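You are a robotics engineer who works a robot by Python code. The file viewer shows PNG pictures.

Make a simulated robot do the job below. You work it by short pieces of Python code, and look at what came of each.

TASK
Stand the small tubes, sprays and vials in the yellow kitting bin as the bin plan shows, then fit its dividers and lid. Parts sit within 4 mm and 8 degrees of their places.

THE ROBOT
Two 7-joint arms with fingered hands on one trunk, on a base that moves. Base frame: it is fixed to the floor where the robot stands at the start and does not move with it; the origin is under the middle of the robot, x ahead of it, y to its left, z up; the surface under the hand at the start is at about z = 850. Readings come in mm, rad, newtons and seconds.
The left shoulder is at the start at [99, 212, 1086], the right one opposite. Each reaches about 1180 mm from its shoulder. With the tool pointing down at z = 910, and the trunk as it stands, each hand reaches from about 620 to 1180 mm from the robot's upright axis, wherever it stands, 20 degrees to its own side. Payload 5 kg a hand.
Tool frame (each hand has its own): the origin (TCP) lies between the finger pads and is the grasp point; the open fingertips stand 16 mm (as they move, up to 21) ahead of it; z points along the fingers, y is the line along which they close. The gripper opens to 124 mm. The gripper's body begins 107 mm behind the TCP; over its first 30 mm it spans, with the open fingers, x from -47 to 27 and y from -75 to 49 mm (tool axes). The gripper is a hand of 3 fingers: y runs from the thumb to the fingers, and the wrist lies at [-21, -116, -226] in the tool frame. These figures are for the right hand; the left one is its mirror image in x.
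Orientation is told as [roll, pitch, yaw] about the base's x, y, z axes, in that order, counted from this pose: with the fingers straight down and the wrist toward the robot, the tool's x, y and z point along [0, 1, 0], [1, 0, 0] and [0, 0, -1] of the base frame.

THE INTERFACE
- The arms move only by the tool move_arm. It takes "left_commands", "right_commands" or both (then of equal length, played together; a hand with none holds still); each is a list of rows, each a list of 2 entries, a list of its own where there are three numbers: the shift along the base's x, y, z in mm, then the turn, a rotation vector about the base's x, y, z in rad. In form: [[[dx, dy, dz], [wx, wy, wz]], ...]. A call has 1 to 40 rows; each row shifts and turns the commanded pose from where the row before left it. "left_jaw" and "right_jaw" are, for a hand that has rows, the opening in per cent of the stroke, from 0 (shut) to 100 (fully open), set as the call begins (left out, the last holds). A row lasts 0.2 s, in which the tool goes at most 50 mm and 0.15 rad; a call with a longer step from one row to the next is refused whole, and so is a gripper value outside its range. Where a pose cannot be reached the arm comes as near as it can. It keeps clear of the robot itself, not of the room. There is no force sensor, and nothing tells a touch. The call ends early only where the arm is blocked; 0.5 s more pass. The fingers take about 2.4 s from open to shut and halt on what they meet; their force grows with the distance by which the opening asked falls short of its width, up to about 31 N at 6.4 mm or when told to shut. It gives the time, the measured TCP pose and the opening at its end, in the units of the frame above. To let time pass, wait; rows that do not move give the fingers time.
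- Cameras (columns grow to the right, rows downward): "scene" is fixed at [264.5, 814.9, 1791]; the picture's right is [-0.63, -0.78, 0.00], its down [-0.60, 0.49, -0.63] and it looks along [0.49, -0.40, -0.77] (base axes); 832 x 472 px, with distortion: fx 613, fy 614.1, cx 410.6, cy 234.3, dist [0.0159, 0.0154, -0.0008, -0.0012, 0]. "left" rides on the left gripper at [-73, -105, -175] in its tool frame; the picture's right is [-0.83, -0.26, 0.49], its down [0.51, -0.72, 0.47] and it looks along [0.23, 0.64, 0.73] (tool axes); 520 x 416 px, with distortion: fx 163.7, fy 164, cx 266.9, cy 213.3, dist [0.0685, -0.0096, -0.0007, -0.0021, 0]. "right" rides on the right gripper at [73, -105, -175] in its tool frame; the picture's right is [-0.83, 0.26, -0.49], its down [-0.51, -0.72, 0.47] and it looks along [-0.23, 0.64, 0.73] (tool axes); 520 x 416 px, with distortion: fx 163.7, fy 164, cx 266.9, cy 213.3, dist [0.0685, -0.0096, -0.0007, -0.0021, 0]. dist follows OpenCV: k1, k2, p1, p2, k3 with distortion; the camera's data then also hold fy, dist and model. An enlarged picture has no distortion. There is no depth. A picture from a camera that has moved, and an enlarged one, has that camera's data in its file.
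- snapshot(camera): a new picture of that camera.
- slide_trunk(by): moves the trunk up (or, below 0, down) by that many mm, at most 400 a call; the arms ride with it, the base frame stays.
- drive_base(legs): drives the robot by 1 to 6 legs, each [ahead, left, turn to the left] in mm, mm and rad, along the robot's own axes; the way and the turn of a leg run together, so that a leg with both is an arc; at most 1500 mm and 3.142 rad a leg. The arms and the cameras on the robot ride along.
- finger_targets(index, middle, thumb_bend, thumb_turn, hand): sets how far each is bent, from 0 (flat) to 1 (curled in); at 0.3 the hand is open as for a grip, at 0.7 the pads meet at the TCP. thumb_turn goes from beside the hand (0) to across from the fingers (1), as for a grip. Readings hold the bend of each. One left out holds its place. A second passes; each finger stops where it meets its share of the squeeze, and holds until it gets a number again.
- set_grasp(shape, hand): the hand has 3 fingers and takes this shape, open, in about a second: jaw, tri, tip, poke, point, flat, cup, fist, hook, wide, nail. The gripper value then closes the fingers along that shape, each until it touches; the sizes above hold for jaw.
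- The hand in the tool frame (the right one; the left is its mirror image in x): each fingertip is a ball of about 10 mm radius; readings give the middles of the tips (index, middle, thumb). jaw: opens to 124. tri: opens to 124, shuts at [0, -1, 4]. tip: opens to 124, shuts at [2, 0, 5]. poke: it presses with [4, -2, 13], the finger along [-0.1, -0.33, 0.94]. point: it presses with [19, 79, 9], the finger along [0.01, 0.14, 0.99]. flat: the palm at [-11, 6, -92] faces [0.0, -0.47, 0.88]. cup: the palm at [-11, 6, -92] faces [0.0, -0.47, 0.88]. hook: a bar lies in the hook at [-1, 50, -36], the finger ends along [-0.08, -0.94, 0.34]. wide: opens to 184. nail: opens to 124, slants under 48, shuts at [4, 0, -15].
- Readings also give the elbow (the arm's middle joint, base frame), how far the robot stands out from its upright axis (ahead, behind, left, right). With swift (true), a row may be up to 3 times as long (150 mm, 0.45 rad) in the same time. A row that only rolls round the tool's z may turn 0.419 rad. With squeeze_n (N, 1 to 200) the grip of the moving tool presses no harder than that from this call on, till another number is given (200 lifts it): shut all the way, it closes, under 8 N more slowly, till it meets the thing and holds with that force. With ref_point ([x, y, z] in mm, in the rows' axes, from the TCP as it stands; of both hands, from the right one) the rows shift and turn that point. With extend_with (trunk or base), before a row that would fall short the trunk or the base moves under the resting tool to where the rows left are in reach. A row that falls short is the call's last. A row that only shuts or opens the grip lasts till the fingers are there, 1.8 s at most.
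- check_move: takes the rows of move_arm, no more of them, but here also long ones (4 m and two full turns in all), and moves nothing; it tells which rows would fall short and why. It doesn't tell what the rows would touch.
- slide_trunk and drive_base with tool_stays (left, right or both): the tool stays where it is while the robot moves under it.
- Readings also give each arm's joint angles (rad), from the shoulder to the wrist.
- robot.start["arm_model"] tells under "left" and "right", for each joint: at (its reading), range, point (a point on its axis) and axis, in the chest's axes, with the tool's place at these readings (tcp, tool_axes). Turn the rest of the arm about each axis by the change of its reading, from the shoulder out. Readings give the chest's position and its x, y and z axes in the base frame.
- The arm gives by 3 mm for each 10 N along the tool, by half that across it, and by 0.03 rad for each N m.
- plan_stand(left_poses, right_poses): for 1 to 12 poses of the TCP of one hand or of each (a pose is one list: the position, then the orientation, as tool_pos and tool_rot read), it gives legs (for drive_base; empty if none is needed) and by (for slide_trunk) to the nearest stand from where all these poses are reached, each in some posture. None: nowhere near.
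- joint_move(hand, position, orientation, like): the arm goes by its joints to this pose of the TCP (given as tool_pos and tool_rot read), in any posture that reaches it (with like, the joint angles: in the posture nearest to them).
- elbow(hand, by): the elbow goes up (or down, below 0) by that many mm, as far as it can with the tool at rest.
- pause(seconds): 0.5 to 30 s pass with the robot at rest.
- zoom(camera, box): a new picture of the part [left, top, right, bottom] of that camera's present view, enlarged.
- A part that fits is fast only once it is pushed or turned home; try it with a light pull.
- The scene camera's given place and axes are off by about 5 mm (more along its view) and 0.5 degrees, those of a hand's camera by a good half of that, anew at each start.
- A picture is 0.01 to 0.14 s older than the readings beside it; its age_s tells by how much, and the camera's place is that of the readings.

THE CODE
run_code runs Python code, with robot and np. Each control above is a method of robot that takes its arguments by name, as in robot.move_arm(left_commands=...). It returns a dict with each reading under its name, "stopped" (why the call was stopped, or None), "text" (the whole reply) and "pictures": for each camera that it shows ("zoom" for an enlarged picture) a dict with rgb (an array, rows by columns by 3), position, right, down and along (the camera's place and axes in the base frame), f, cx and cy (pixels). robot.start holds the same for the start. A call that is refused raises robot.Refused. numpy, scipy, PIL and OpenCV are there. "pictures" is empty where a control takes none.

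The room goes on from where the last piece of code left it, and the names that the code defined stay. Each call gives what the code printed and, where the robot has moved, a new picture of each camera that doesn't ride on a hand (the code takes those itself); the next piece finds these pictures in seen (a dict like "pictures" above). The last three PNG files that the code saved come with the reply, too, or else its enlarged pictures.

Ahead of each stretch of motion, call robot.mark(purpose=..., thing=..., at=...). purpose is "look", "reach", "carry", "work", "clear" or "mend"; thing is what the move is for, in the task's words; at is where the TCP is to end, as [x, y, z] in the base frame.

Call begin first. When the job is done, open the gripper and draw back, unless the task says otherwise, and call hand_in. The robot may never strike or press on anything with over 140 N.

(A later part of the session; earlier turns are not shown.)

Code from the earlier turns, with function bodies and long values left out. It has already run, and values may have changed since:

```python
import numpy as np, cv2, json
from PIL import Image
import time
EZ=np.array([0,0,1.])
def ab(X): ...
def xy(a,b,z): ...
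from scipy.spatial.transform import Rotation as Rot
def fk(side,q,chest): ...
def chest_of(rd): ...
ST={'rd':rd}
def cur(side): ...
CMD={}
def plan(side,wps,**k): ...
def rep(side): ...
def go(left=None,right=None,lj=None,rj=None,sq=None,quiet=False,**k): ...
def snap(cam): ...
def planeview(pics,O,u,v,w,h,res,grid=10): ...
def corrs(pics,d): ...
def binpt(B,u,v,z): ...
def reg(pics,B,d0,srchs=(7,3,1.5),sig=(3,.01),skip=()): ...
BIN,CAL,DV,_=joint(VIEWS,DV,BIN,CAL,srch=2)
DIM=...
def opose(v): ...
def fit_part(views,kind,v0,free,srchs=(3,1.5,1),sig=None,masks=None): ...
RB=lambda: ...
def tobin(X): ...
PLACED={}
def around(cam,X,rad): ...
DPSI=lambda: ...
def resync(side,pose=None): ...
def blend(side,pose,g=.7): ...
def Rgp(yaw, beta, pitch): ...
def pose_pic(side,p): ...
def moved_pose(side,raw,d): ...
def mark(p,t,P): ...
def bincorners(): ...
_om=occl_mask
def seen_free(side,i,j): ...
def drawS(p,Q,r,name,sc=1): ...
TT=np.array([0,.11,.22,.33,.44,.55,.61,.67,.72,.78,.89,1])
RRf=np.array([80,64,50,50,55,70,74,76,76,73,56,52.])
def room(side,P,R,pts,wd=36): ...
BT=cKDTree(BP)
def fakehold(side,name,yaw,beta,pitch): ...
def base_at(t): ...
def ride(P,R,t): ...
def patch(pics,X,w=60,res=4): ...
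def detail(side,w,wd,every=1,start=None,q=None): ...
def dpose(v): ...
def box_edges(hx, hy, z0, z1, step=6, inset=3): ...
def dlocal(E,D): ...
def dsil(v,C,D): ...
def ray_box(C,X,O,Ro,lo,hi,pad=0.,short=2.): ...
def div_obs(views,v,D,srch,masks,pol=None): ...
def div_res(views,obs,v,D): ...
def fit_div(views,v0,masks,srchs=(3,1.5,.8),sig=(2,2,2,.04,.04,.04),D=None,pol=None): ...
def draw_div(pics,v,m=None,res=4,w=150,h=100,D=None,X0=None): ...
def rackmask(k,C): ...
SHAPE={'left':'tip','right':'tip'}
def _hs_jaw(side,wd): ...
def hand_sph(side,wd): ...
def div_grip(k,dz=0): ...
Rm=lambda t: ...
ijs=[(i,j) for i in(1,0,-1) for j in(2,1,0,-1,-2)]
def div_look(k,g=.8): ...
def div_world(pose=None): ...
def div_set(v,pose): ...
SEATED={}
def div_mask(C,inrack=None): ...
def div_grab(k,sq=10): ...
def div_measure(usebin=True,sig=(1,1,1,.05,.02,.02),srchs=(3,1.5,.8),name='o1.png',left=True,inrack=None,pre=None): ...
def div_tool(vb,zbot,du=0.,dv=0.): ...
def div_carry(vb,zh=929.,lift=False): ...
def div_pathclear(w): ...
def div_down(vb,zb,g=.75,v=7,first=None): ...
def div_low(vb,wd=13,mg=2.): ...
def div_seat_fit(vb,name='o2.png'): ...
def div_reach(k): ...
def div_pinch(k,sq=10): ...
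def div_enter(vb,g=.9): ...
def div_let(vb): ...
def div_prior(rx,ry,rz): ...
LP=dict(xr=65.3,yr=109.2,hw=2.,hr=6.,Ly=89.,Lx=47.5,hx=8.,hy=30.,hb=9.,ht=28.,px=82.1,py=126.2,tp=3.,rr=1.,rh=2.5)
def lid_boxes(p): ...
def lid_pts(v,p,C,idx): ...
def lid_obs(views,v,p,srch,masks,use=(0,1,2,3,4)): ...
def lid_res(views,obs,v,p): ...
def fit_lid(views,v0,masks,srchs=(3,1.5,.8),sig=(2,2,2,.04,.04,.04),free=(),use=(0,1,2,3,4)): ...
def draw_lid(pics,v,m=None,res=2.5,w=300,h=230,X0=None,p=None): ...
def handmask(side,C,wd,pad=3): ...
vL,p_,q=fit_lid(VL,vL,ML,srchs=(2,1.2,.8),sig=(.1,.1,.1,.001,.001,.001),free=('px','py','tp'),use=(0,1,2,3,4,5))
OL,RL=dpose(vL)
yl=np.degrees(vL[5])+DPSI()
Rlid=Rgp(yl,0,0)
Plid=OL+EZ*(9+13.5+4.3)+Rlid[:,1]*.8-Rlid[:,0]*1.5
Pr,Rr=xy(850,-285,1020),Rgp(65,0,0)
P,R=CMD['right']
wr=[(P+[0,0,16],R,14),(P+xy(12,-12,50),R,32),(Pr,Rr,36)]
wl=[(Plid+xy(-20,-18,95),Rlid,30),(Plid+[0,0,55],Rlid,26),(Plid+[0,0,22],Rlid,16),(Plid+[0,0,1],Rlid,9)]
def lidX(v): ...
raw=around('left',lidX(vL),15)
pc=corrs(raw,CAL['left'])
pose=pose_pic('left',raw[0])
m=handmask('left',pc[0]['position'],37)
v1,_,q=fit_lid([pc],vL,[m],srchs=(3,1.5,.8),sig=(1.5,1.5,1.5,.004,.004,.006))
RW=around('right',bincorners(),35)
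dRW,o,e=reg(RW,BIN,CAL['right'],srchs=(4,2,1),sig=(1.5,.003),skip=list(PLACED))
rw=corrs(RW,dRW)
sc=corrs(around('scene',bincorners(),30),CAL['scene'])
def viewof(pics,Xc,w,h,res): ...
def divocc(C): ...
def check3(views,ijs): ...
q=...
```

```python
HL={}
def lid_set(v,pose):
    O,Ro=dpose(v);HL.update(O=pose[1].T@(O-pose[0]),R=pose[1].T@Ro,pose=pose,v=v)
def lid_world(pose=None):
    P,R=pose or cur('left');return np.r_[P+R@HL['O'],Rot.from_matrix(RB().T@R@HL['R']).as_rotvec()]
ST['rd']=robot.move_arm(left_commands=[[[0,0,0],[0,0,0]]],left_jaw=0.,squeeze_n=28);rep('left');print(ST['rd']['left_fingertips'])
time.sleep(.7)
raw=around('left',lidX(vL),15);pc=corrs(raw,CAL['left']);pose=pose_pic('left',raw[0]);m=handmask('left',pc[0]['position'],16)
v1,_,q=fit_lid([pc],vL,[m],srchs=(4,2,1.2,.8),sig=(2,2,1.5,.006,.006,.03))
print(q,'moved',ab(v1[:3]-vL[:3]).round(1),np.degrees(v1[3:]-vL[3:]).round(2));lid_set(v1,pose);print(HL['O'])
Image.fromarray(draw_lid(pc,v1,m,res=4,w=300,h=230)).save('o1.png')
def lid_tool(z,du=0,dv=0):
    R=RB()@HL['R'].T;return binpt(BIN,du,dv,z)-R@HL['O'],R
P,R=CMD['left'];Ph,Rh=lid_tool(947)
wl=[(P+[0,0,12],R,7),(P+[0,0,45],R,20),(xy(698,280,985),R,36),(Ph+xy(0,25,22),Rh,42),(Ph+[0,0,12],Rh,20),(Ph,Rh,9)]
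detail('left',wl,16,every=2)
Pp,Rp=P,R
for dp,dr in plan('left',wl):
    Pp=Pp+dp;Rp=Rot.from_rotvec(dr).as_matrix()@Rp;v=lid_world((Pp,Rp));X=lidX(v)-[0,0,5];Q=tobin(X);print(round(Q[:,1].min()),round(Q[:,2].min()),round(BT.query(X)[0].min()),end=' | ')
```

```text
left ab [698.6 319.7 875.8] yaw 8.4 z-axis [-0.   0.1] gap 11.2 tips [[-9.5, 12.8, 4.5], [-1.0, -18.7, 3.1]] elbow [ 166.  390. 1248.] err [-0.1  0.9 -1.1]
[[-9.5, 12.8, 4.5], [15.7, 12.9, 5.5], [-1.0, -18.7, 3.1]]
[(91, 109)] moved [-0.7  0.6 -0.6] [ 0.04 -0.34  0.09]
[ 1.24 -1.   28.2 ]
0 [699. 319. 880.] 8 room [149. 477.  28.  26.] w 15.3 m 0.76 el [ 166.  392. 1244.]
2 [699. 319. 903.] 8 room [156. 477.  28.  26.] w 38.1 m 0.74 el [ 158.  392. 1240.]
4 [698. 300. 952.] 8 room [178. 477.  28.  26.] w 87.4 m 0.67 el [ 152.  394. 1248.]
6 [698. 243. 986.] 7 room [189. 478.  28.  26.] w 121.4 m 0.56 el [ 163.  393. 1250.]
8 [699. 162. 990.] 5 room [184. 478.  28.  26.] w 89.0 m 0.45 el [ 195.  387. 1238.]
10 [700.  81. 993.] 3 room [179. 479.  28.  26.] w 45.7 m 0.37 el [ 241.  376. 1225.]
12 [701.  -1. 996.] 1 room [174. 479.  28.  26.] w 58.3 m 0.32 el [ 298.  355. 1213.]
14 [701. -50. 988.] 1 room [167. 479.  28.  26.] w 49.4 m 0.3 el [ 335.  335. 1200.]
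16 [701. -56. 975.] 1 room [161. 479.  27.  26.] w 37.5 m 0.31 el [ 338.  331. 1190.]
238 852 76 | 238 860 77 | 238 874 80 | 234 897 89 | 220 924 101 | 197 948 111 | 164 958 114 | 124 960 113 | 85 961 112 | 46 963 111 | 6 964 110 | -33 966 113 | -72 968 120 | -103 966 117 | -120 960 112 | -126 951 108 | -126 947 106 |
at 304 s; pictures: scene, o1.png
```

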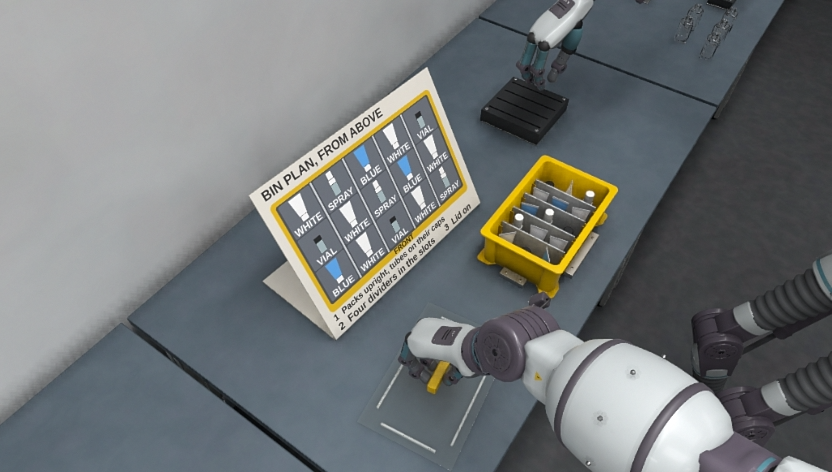

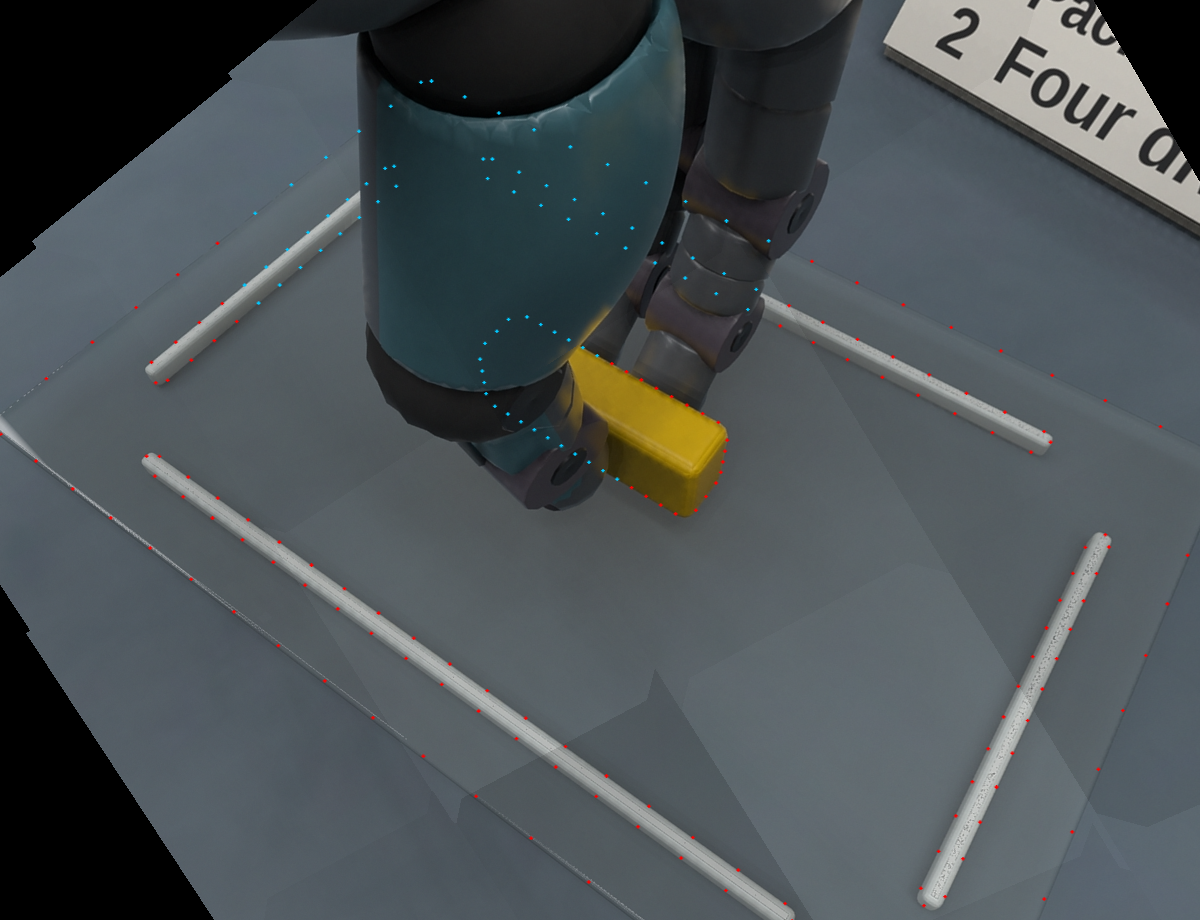

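```python
RIBPOL=np.array([.25,.25,.93])
def armmask(C):
    ms=[]
    Qs=[];rs=[]
    for s in('left','right'):
        P,R=cur(s)
        if np.linalg.norm(C-P)<260: ms.append(handmask(s,C,ST['rd'][s+'_finger_gap']+3,pad=2));continue
        S=hand_sph(s,ST['rd'][s+'_finger_gap']+3);Qs.append(P+S[:,:3]@R.T);r=S[:,3]+2;r[-2]=58;r[-1]=24;rs.append(r)
        pts=fk(s,ST['rd'][s+'_joint angles'],chest_of(ST['rd']))[2];Qs.append(pts[3]*(1-TT[:,None])+pts[5]*TT[:,None]);rs.append(RRf)
    Q=np.vstack(Qs);r=np.concatenate(rs)
    def m(X):
        D=X-C;n=np.linalg.norm(D,axis=1);D=D/n[:,None];t=(Q-C)@D.T;d=np.sqrt(np.maximum(((Q-C)**2).sum(1)[:,None]-t*t,0))
        ok=~((d<r[:,None])&(t<n[None]-3)&(t>40)).any(0)
        for f in ms:ok&=f(X)
        Xb=tobin(X);Cb=tobin(C)[0];s=(BIN['zr']-Xb[:,2])/(Cb[2]-Xb[:,2]);W=Xb+(Cb-Xb)*s[:,None]
        return ok&~((Xb[:,2]<BIN['zr'])&((np.abs(W[:,0])>68.3)|(np.abs(W[:,1])>112.3)))
    return m
def lid_report(v):
    O,Ro=dpose(v);x=LP['xr']+LP['hw'];y=LP['yr']+LP['hw']
    c=tobin(np.array([O+Ro@p for p in np.array([[x,LP['Ly'],0],[x,-LP['Ly'],0],[-x,LP['Ly'],0],[-x,-LP['Ly'],0],[LP['Lx'],y,0],[-LP['Lx'],y,0],[LP['Lx'],-y,0],[-LP['Lx'],-y,0]])]))
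    print('lid',tobin(O)[0].round(1),'rot',np.degrees(v[3:]).round(2),'rib u',c[:4,0].round(1),'rib v',c[4:,1].round(1),'z',c[:4,2].round(1))
def lid_measure(sig=(1.5,1.5,1.5,.03,.04,.02),srchs=(3,1.5,.8),held=True,v=None,use=(0,1,2,3,4)):
    time.sleep(.7);v_=lid_world() if v is None else v;X=np.vstack([lidX(v_),bincorners()])
    raw=around('left',X,15);pose=pose_pic('left',raw[0]);d=CAL['left']
    d2,o,e=reg(raw,BIN,d,srchs=(2.5,1.2,.8),sig=(1,.003),skip=list(PLACED));p2=moved_pose('left',raw[0],d2)
    print('reg',len(o),round(e,2),'shift',ab(p2[0]-pose[0]).round(1),np.degrees(Rot.from_matrix(p2[1]@pose[1].T).as_rotvec()).round(2),'true-cmd',ab(p2[0]-CMD['left'][0]).round(1))
    if len(o)>20 and e<.15:d=d2;pose=p2
    vs=[corrs(raw,d),corrs(around('scene',X,15),CAL['scene'])]
    r2=around('right',X,15);d2,o,e=reg(r2,BIN,CAL['right'],srchs=(2.5,1.2,.8),sig=(1,.003),skip=list(PLACED));print('other reg',len(o),round(e,2))
    if len(o)>20 and e<.15:vs.append(corrs(r2,d2))
    ms=[armmask(p[0]['position']) for p in vs];v_=lid_world(pose) if v is None else v
    v2,_,q=fit_lid(vs,v_,ms,srchs=srchs,sig=sig,use=use)
    print('moved',ab(v2[:3]-v_[:3]).round(1),np.degrees(v2[3:]-v_[3:]).round(2),q);lid_report(v2)
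    if held:lid_set(v2,pose);print('in hand',HL['O'].round(1),ST['rd']['left_fingertips'])
    HL.update(vs=vs,ms=ms)
    ims=[draw_lid(p,v2,m,res=3,w=310,h=270) for p,m in zip(vs,ms)]
    Image.fromarray(np.hstack(ims[:2])).save('o1.png')
    if len(ims)>2:Image.fromarray(ims[2]).save('o2.png')
    return v2
mark('carry','lid',lid_tool(926.1)[0]);go(left=wl);v=lid_measure(srchs=(4,2,1.2,.8))
```

```text
left ab [700.3 -55.8 973.3] yaw 0.6 z-axis [-0.3 -0.3] gap 8.5 tips [[-8.3, 13.0, 4.9], [-0.4, -16.9, 3.3]] elbow [ 347.  334. 1275.] err [-0.6 -0.2 -1.9]
reg 39 0.03 shift [-0.1 -1.1 -0.6] [-0.03  0.05  0.04] true-cmd [-1.5 -0.4  0.6]
other reg 55 0.04
moved [ 0.2 -0.1 -0.2] [-0.57  0.91  1.02] [(99, 111), (118, 124), (112, 141)]
lid [ -1.3  -0.6 947.4] rot [-0.89  0.96  0.95] rib u [ 64.4  67.4 -70.  -67. ] rib v [ 111.4  109.9 -111.1 -112.7] z [944.9 947.6 947.1 949.9]
in hand [ 1.1 -0.8 28.4] [[-8.3, 13.0, 4.9], [15.4, 13.2, 5.3], [-0.4, -16.9, 3.3]]
at 308 s; pictures: scene, o1.png, o2.png
```

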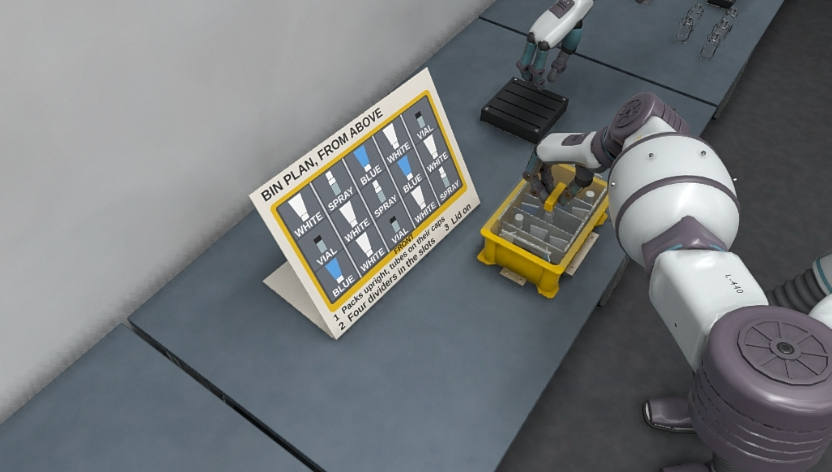

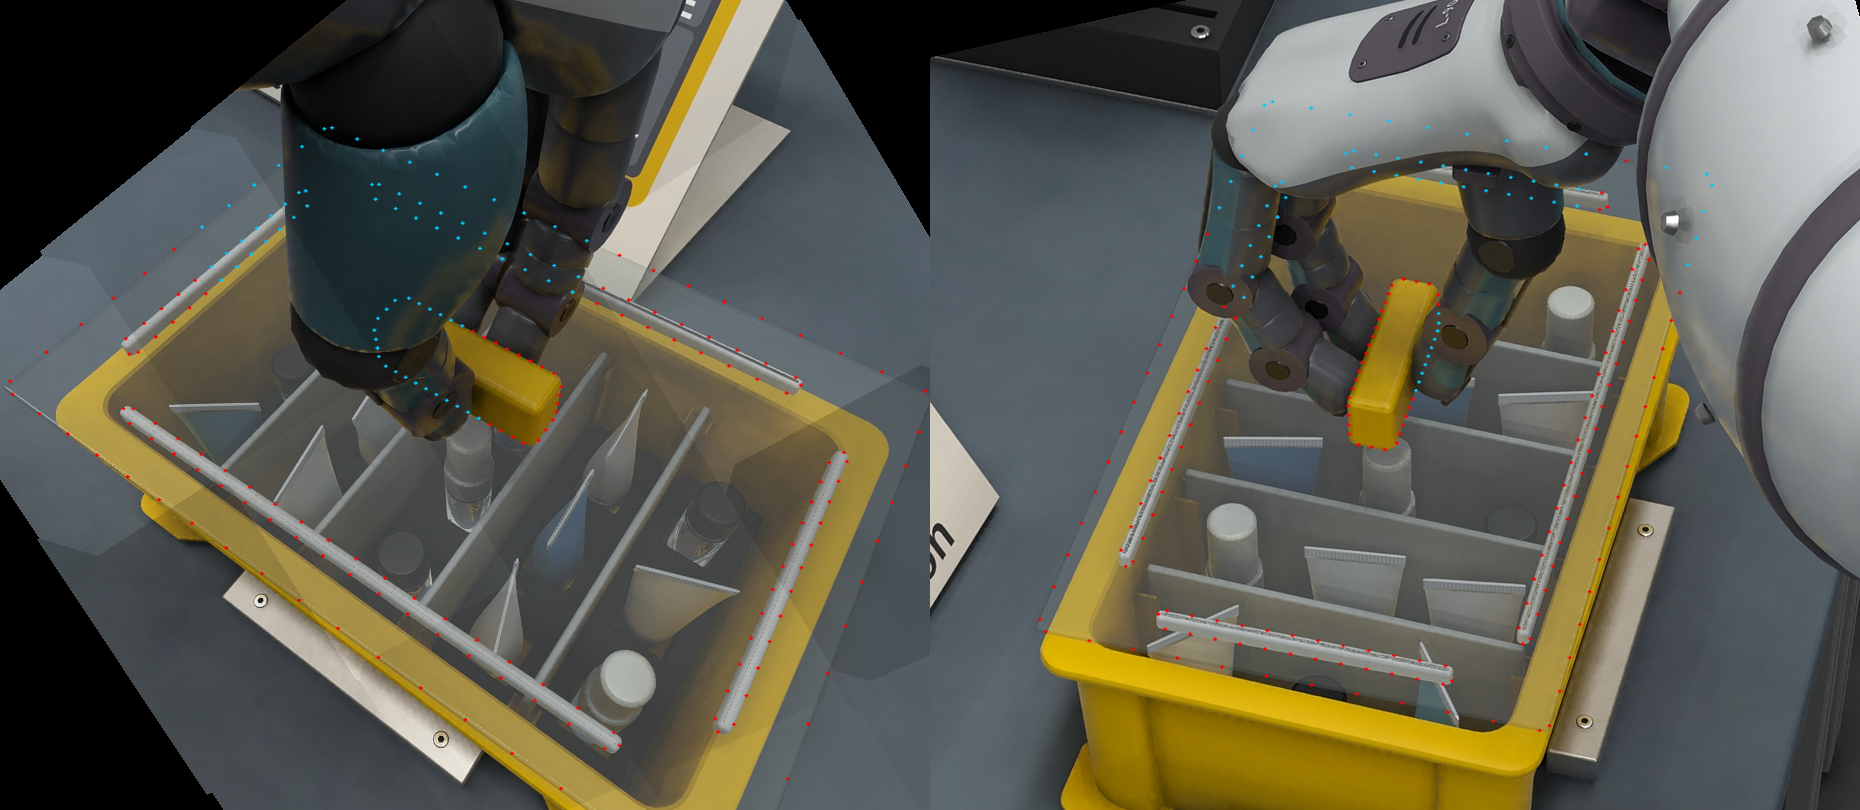

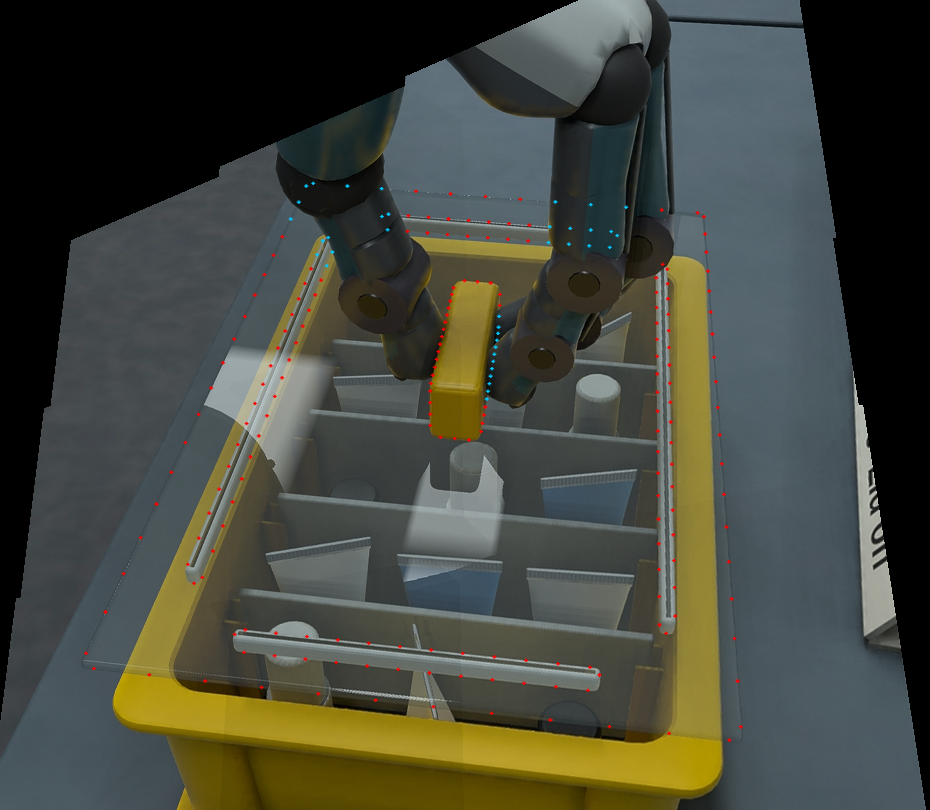

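```python
def lid_goal(z,g=1.,gr=1.):
    resync('left',HL['pose']);P,R=CMD['left'];O,Ro=dpose(HL['v'])
    R2=Rot.from_rotvec(gr*Rot.from_matrix(RB()@Ro.T).as_rotvec()).as_matrix()@R;B=tobin(O)[0]
    return binpt(BIN,B[0]*(1-g),B[1]*(1-g),z)-R2@HL['O'],R2
Pg,Rg=lid_goal(935.5);go(left=[(Pg,Rg,4)]);v=lid_measure(sig=(.7,.7,.7,.01,.015,.01),srchs=(2,1.2,.8))
```

```text
left ab [701.1 -55.1 961.9] yaw -0.3 z-axis [0.6 0.9] gap 8.5 tips [[-8.3, 13.0, 4.9], [-0.4, -16.9, 3.3]] elbow [ 351.  334. 1268.] err [ 0.9  0.8 -2. ]
reg 50 0.01 shift [-1.  -2.5  0.3] [-0.03  0.01  0.02] true-cmd [ 0.8  0.1 -0.6]
other reg 55 0.03
moved [-0.1  0.1 -0.1] [-0.19  0.18  0.01] [(111, 111), (119, 125), (123, 139)]
lid [  0.7   0.3 934.8] rot [0.14 0.11 0.22] rib u [ 67.6  68.3 -66.9 -66.2] rib v [ 111.8  111.4 -110.8 -111.2] z [934.9 934.4 935.1 934.7]
in hand [ 1.2 -0.9 28.5] [[-8.3, 13.0, 4.9], [15.4, 13.2, 5.3], [-0.4, -16.9, 3.3]]
at 310 s; pictures: scene, o1.png, o2.png
```

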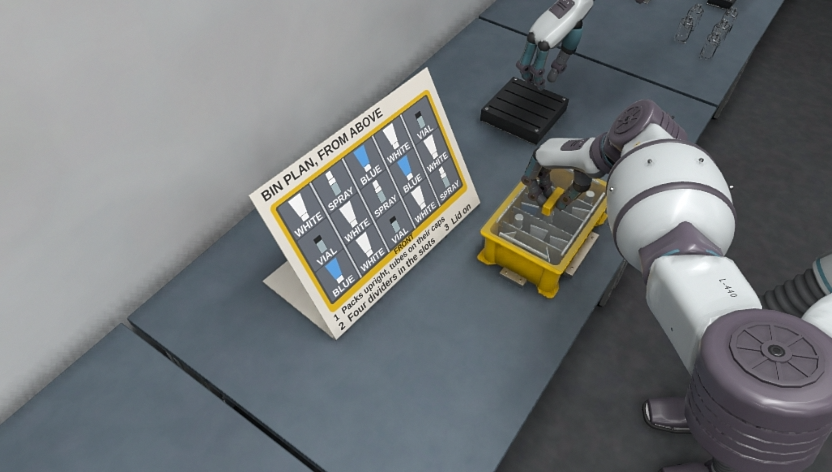

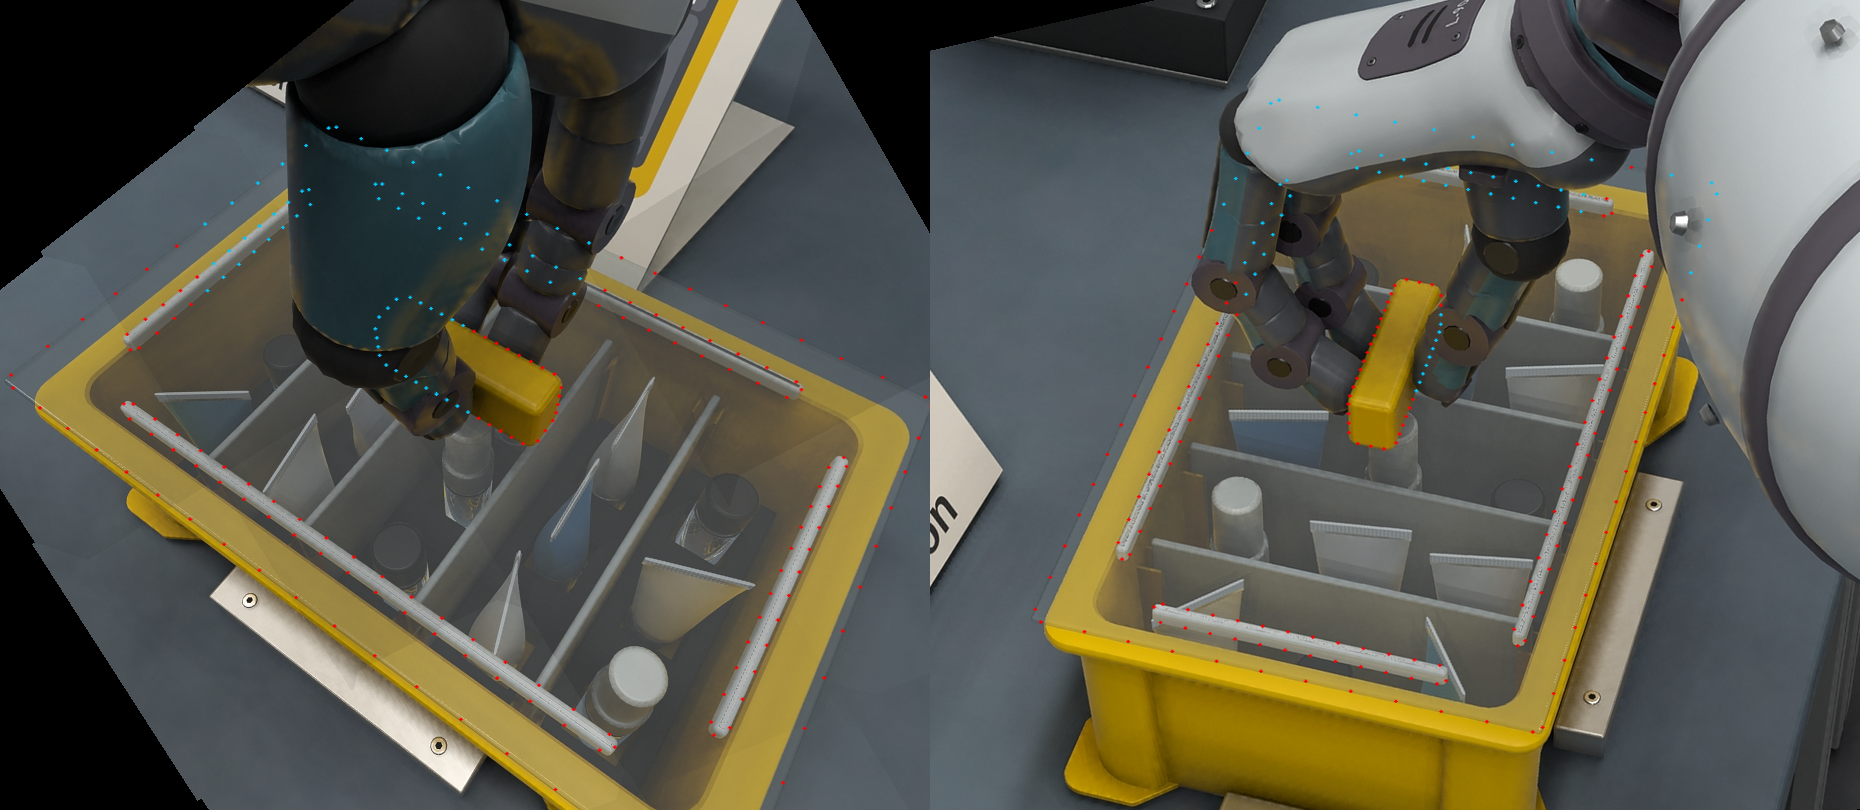

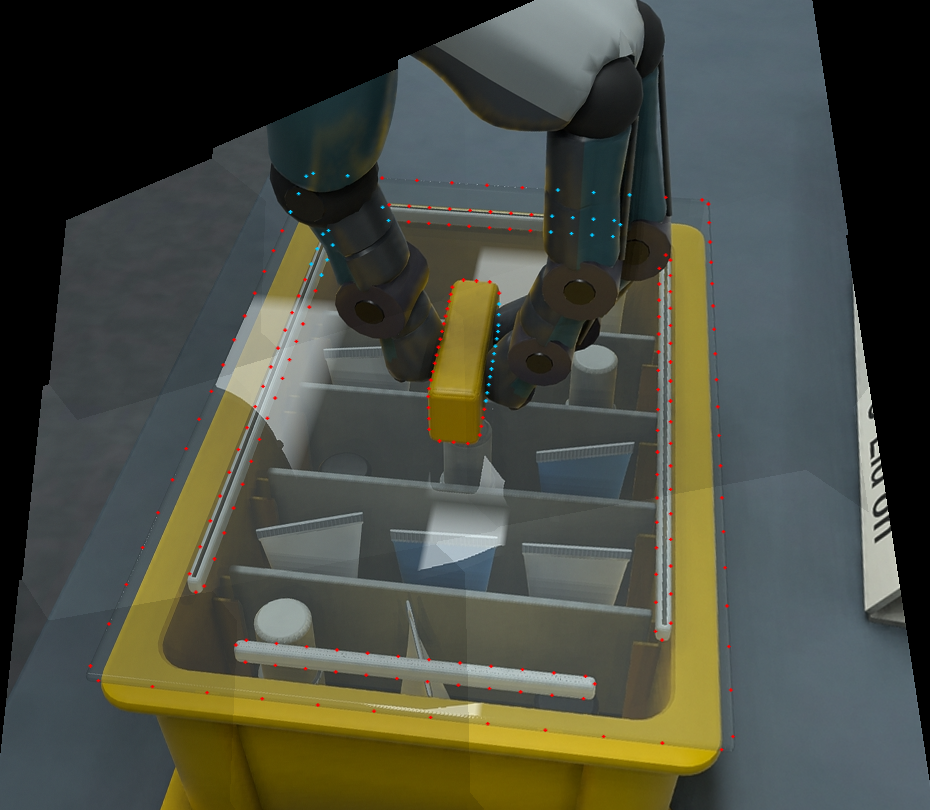

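```python
Pg,Rg=lid_goal(925.6,g=.7,gr=.5)
go(left=[(Pg+[0,0,7.6],Rg,2.),(Pg,Rg,2.6)],acc=1);v=lid_measure(sig=(.7,.7,1.5,.015,.02,.01),srchs=(3,2,1.2,.8))
```

```text
left ab [699.5 -56.5 953.8] yaw -0.3 z-axis [0.9 0.9] gap 8.6 tips [[-8.3, 13.0, 4.9], [-0.4, -16.9, 3.3]] elbow [ 352.  332. 1263.] err [-1.  -0.5 -0.3]
reg 49 0.02 shift [-0.4 -0.8  0.5] [-0.01  0.09  0.03] true-cmd [-1.  -0.8  1.2]
other reg 56 0.02
moved [-0.1 -0.1  0.3] [-0.24  0.01 -0.  ] [(93, 93), (91, 96), (116, 129)]
lid [ -0.8  -0.8 927.1] rot [-0.05 -0.03  0.19] rib u [ 66.1  66.7 -68.4 -67.8] rib v [ 110.7  110.4 -111.9 -112.2] z [927.1 927.2 927.  927.2]
in hand [ 1.1 -1.  28.2] [[-8.3, 13.0, 4.9], [15.4, 13.2, 5.3], [-0.4, -16.9, 3.3]]
at 311 s; pictures: scene, o1.png, o2.png
```

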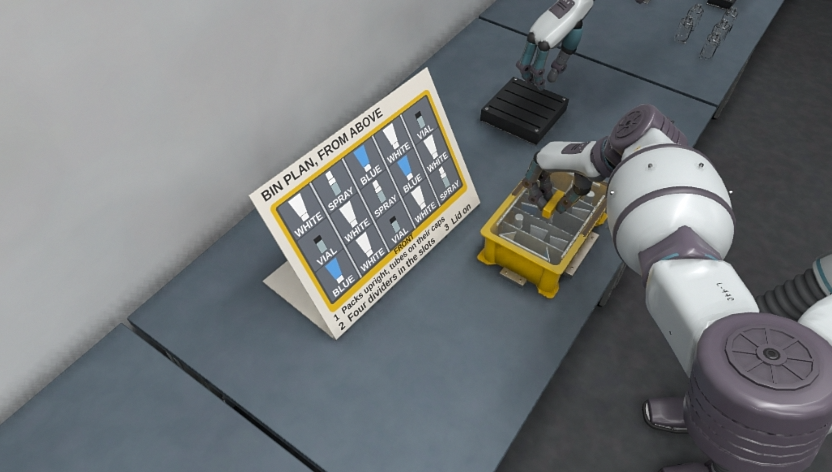

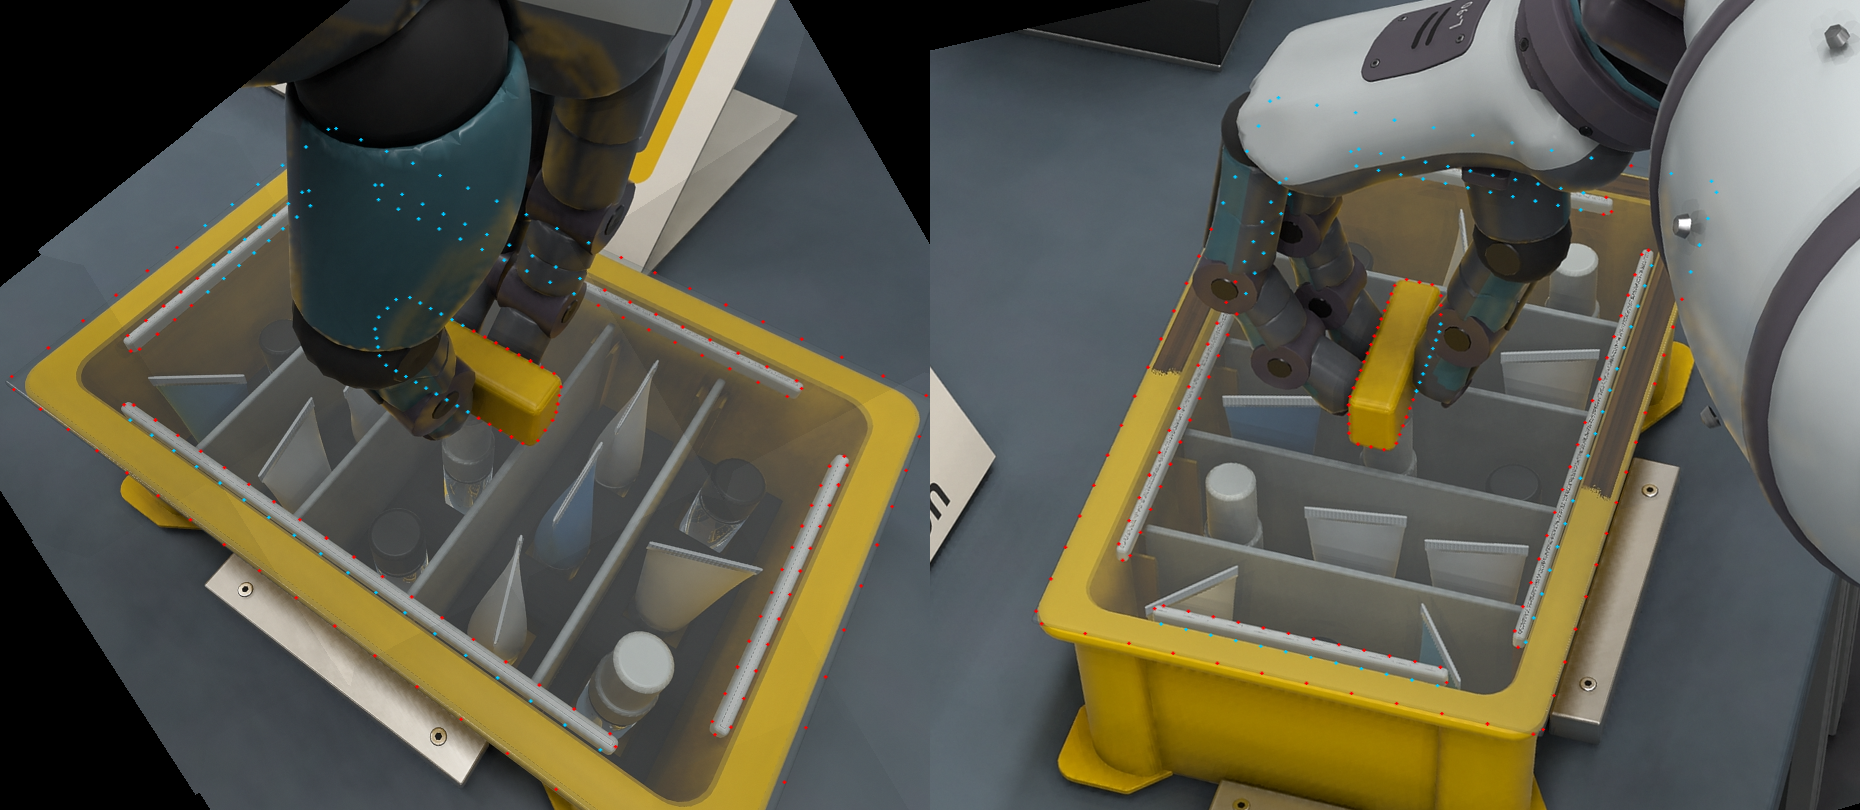

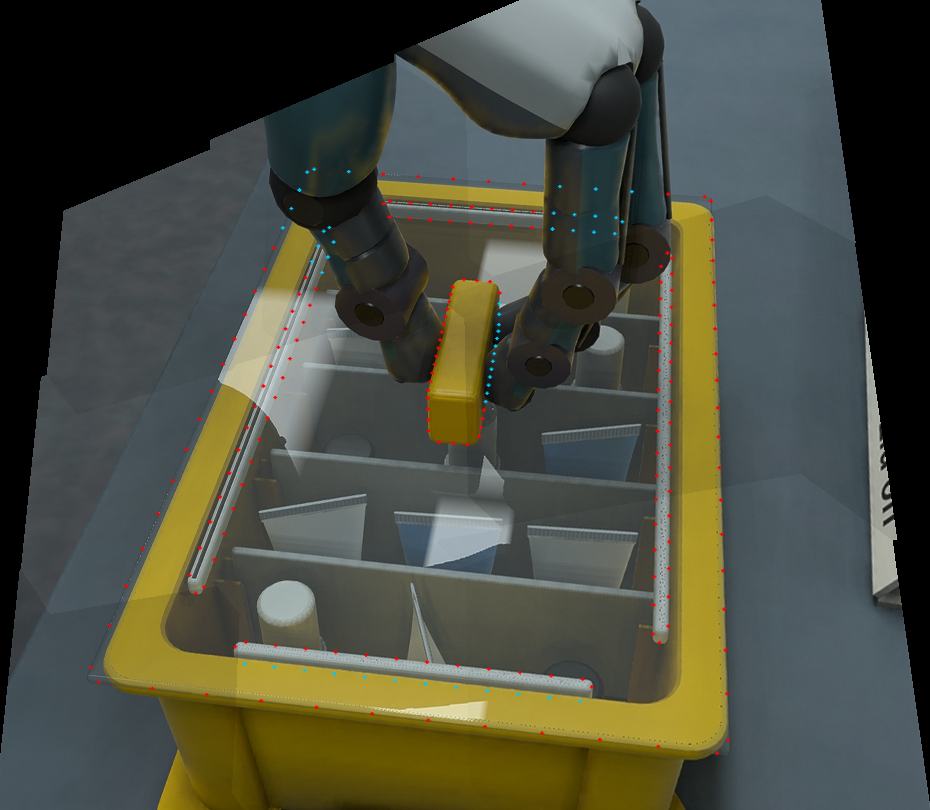

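```python
P,R=CMD['left'];vs0=HL['v'].copy()
mark('work','lid',P-[0,0,7]);go(left=[(P-[0,0,7.5],R,2.5)],acc=1)
v=lid_measure(sig=(.7,.7,1.5,.015,.02,.01),srchs=(3,2,1.2,.8),v=vs0)
```

```text
left ab [702.  -56.9 952.6] yaw -0.3 z-axis [0.9 0.9] gap 8.9 tips [[-8.6, 12.7, 3.8], [-0.4, -16.9, 3.3]] elbow [ 350.  332. 1259.] err [ 1.4 -0.9  6. ]
reg 51 0.03 shift [ 0.9 -1.3 -0.1] [ 0.02  0.06 -0.08] true-cmd [-0.9 -1.   8.1]
other reg 56 0.02
moved [ 0.1  0.1 -0.1] [-0.01  0.03 -0.01] [(93, 93), (91, 94), (119, 130)]
lid [ -0.7  -0.7 927.1] rot [-0.06 -0.    0.18] rib u [ 66.3  66.8 -68.2 -67.7] rib v [ 110.8  110.5 -111.8 -112.1] z [927.  927.1 927.  927.1]
in hand [ 1.5 -1.  27.7] [[-8.6, 12.7, 3.8], [16.2, 13.6, 4.9], [-0.4, -16.9, 3.3]]
at 312 s; pictures: scene, o1.png, o2.png
```

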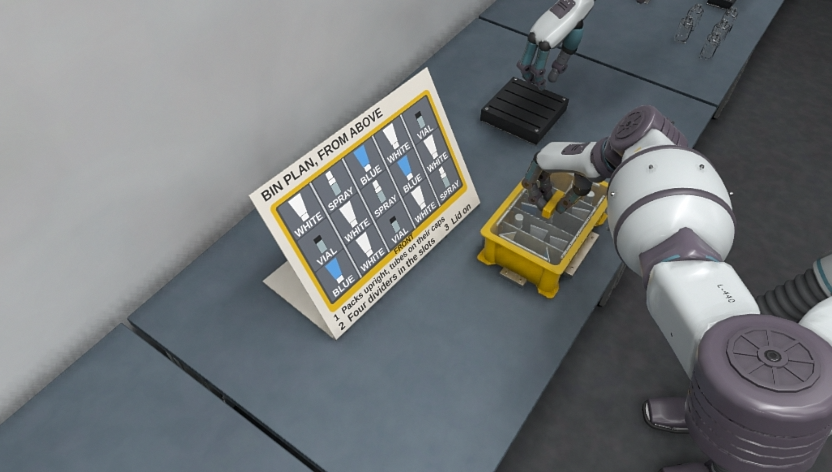

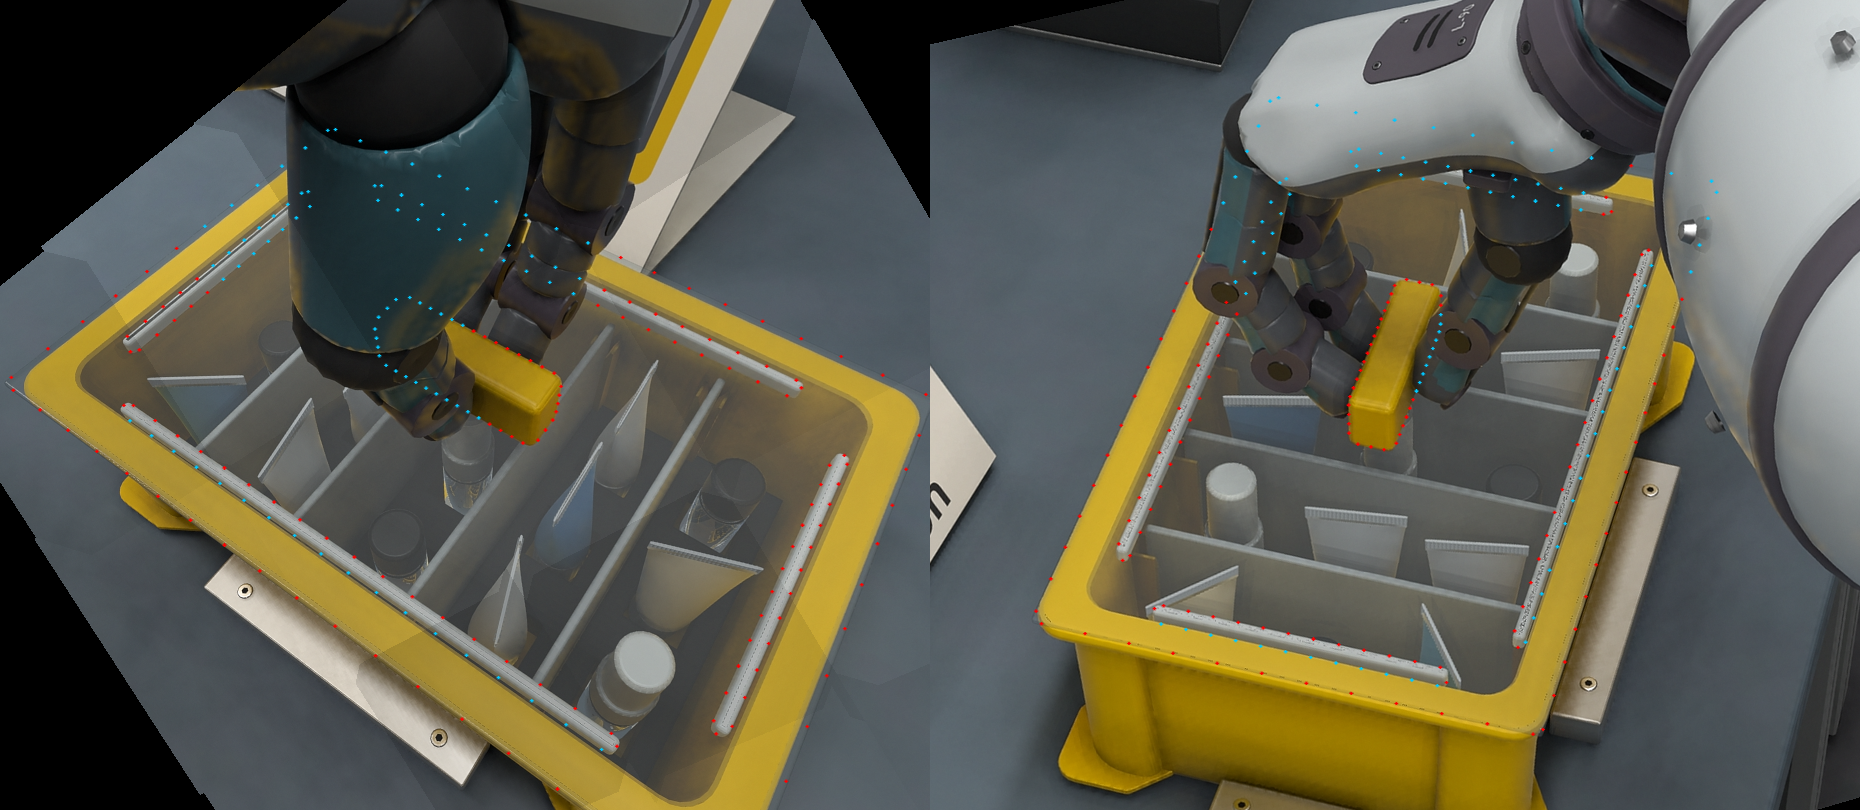

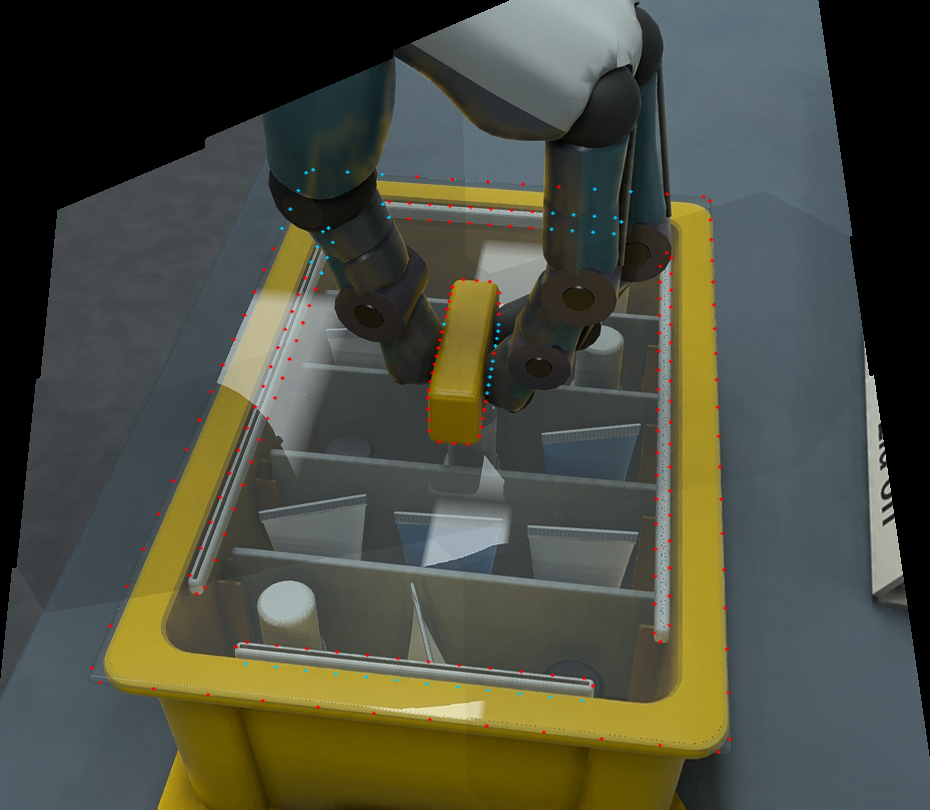

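```python
P,R=CMD['left'];Pe=xy(610,190,1060)
mark('clear','lid',Pe);go(left=[(P+[0,0,5],R,5)],acc=1)
zr=cur('left')[0][2];print(zr)
if zr<956.5:
    P,R=CMD['left'];go(left=[(P+[0,0,3],R,1.5)],lj=32,acc=1);print(ST['rd']['left_fingertips'])
    P,R=CMD['left'];w=[(P+[0,0,24],R,14),(P+xy(-8,15,62),R,32),(Pe,Rgp(-15,0,0),45)]
    go(left=w,lj=60)
    v=lid_measure(sig=(1,1,1.5,.015,.02,.01),srchs=(3,2,1.2,.8),v=vs0,held=False)
```

```text
left ab [700.1 -55.7 954. ] yaw -0.3 z-axis [0.8 0.9] gap 9.2 tips [[-7.8, 13.1, 5.0], [0.8, -15.6, 2.5]] elbow [ 353.  332. 1264.] err [-0.4  0.3  2.4]
954.0
left ab [700.2 -55.8 953.9] yaw -0.2 z-axis [0.8 1.1] gap 15.3 tips [[-7.9, 16.0, 5.1], [0.9, -19.6, 3.2]] elbow [ 353.  332. 1264.] err [-0.3  0.2 -0.7]
[[-7.9, 16.0, 5.1], [14.1, 16.2, 5.6], [0.9, -19.6, 3.2]]
left ab [ 609.4  192.8 1056.8] yaw -15.4 z-axis [-0.  -0.2] gap 72.2 tips [[-8.4, 46.3, 5.4], [0.5, -49.0, 3.3]] elbow [  86.  393. 1321.] err [-0.6  2.8 -3.2]
reg 60 0.08 shift [-0.3 -1.1  1.1] [-0.04 -0.02 -0.15] true-cmd [-1.4  1.8 -1.2]
other reg 60 0.03
moved [0.3 0.1 0. ] [ 0.05  0.07 -0.01] [(149, 152), (92, 95), (158, 158)]
lid [ -0.6  -0.6 927.1] rot [-0.    0.04  0.18] rib u [ 66.4  66.9 -68.1 -67.5] rib v [ 110.8  110.5 -111.8 -112.1] z [927.1 927.1 927.2 927.2]
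at 316 s; pictures: scene, o1.png, o2.png
```

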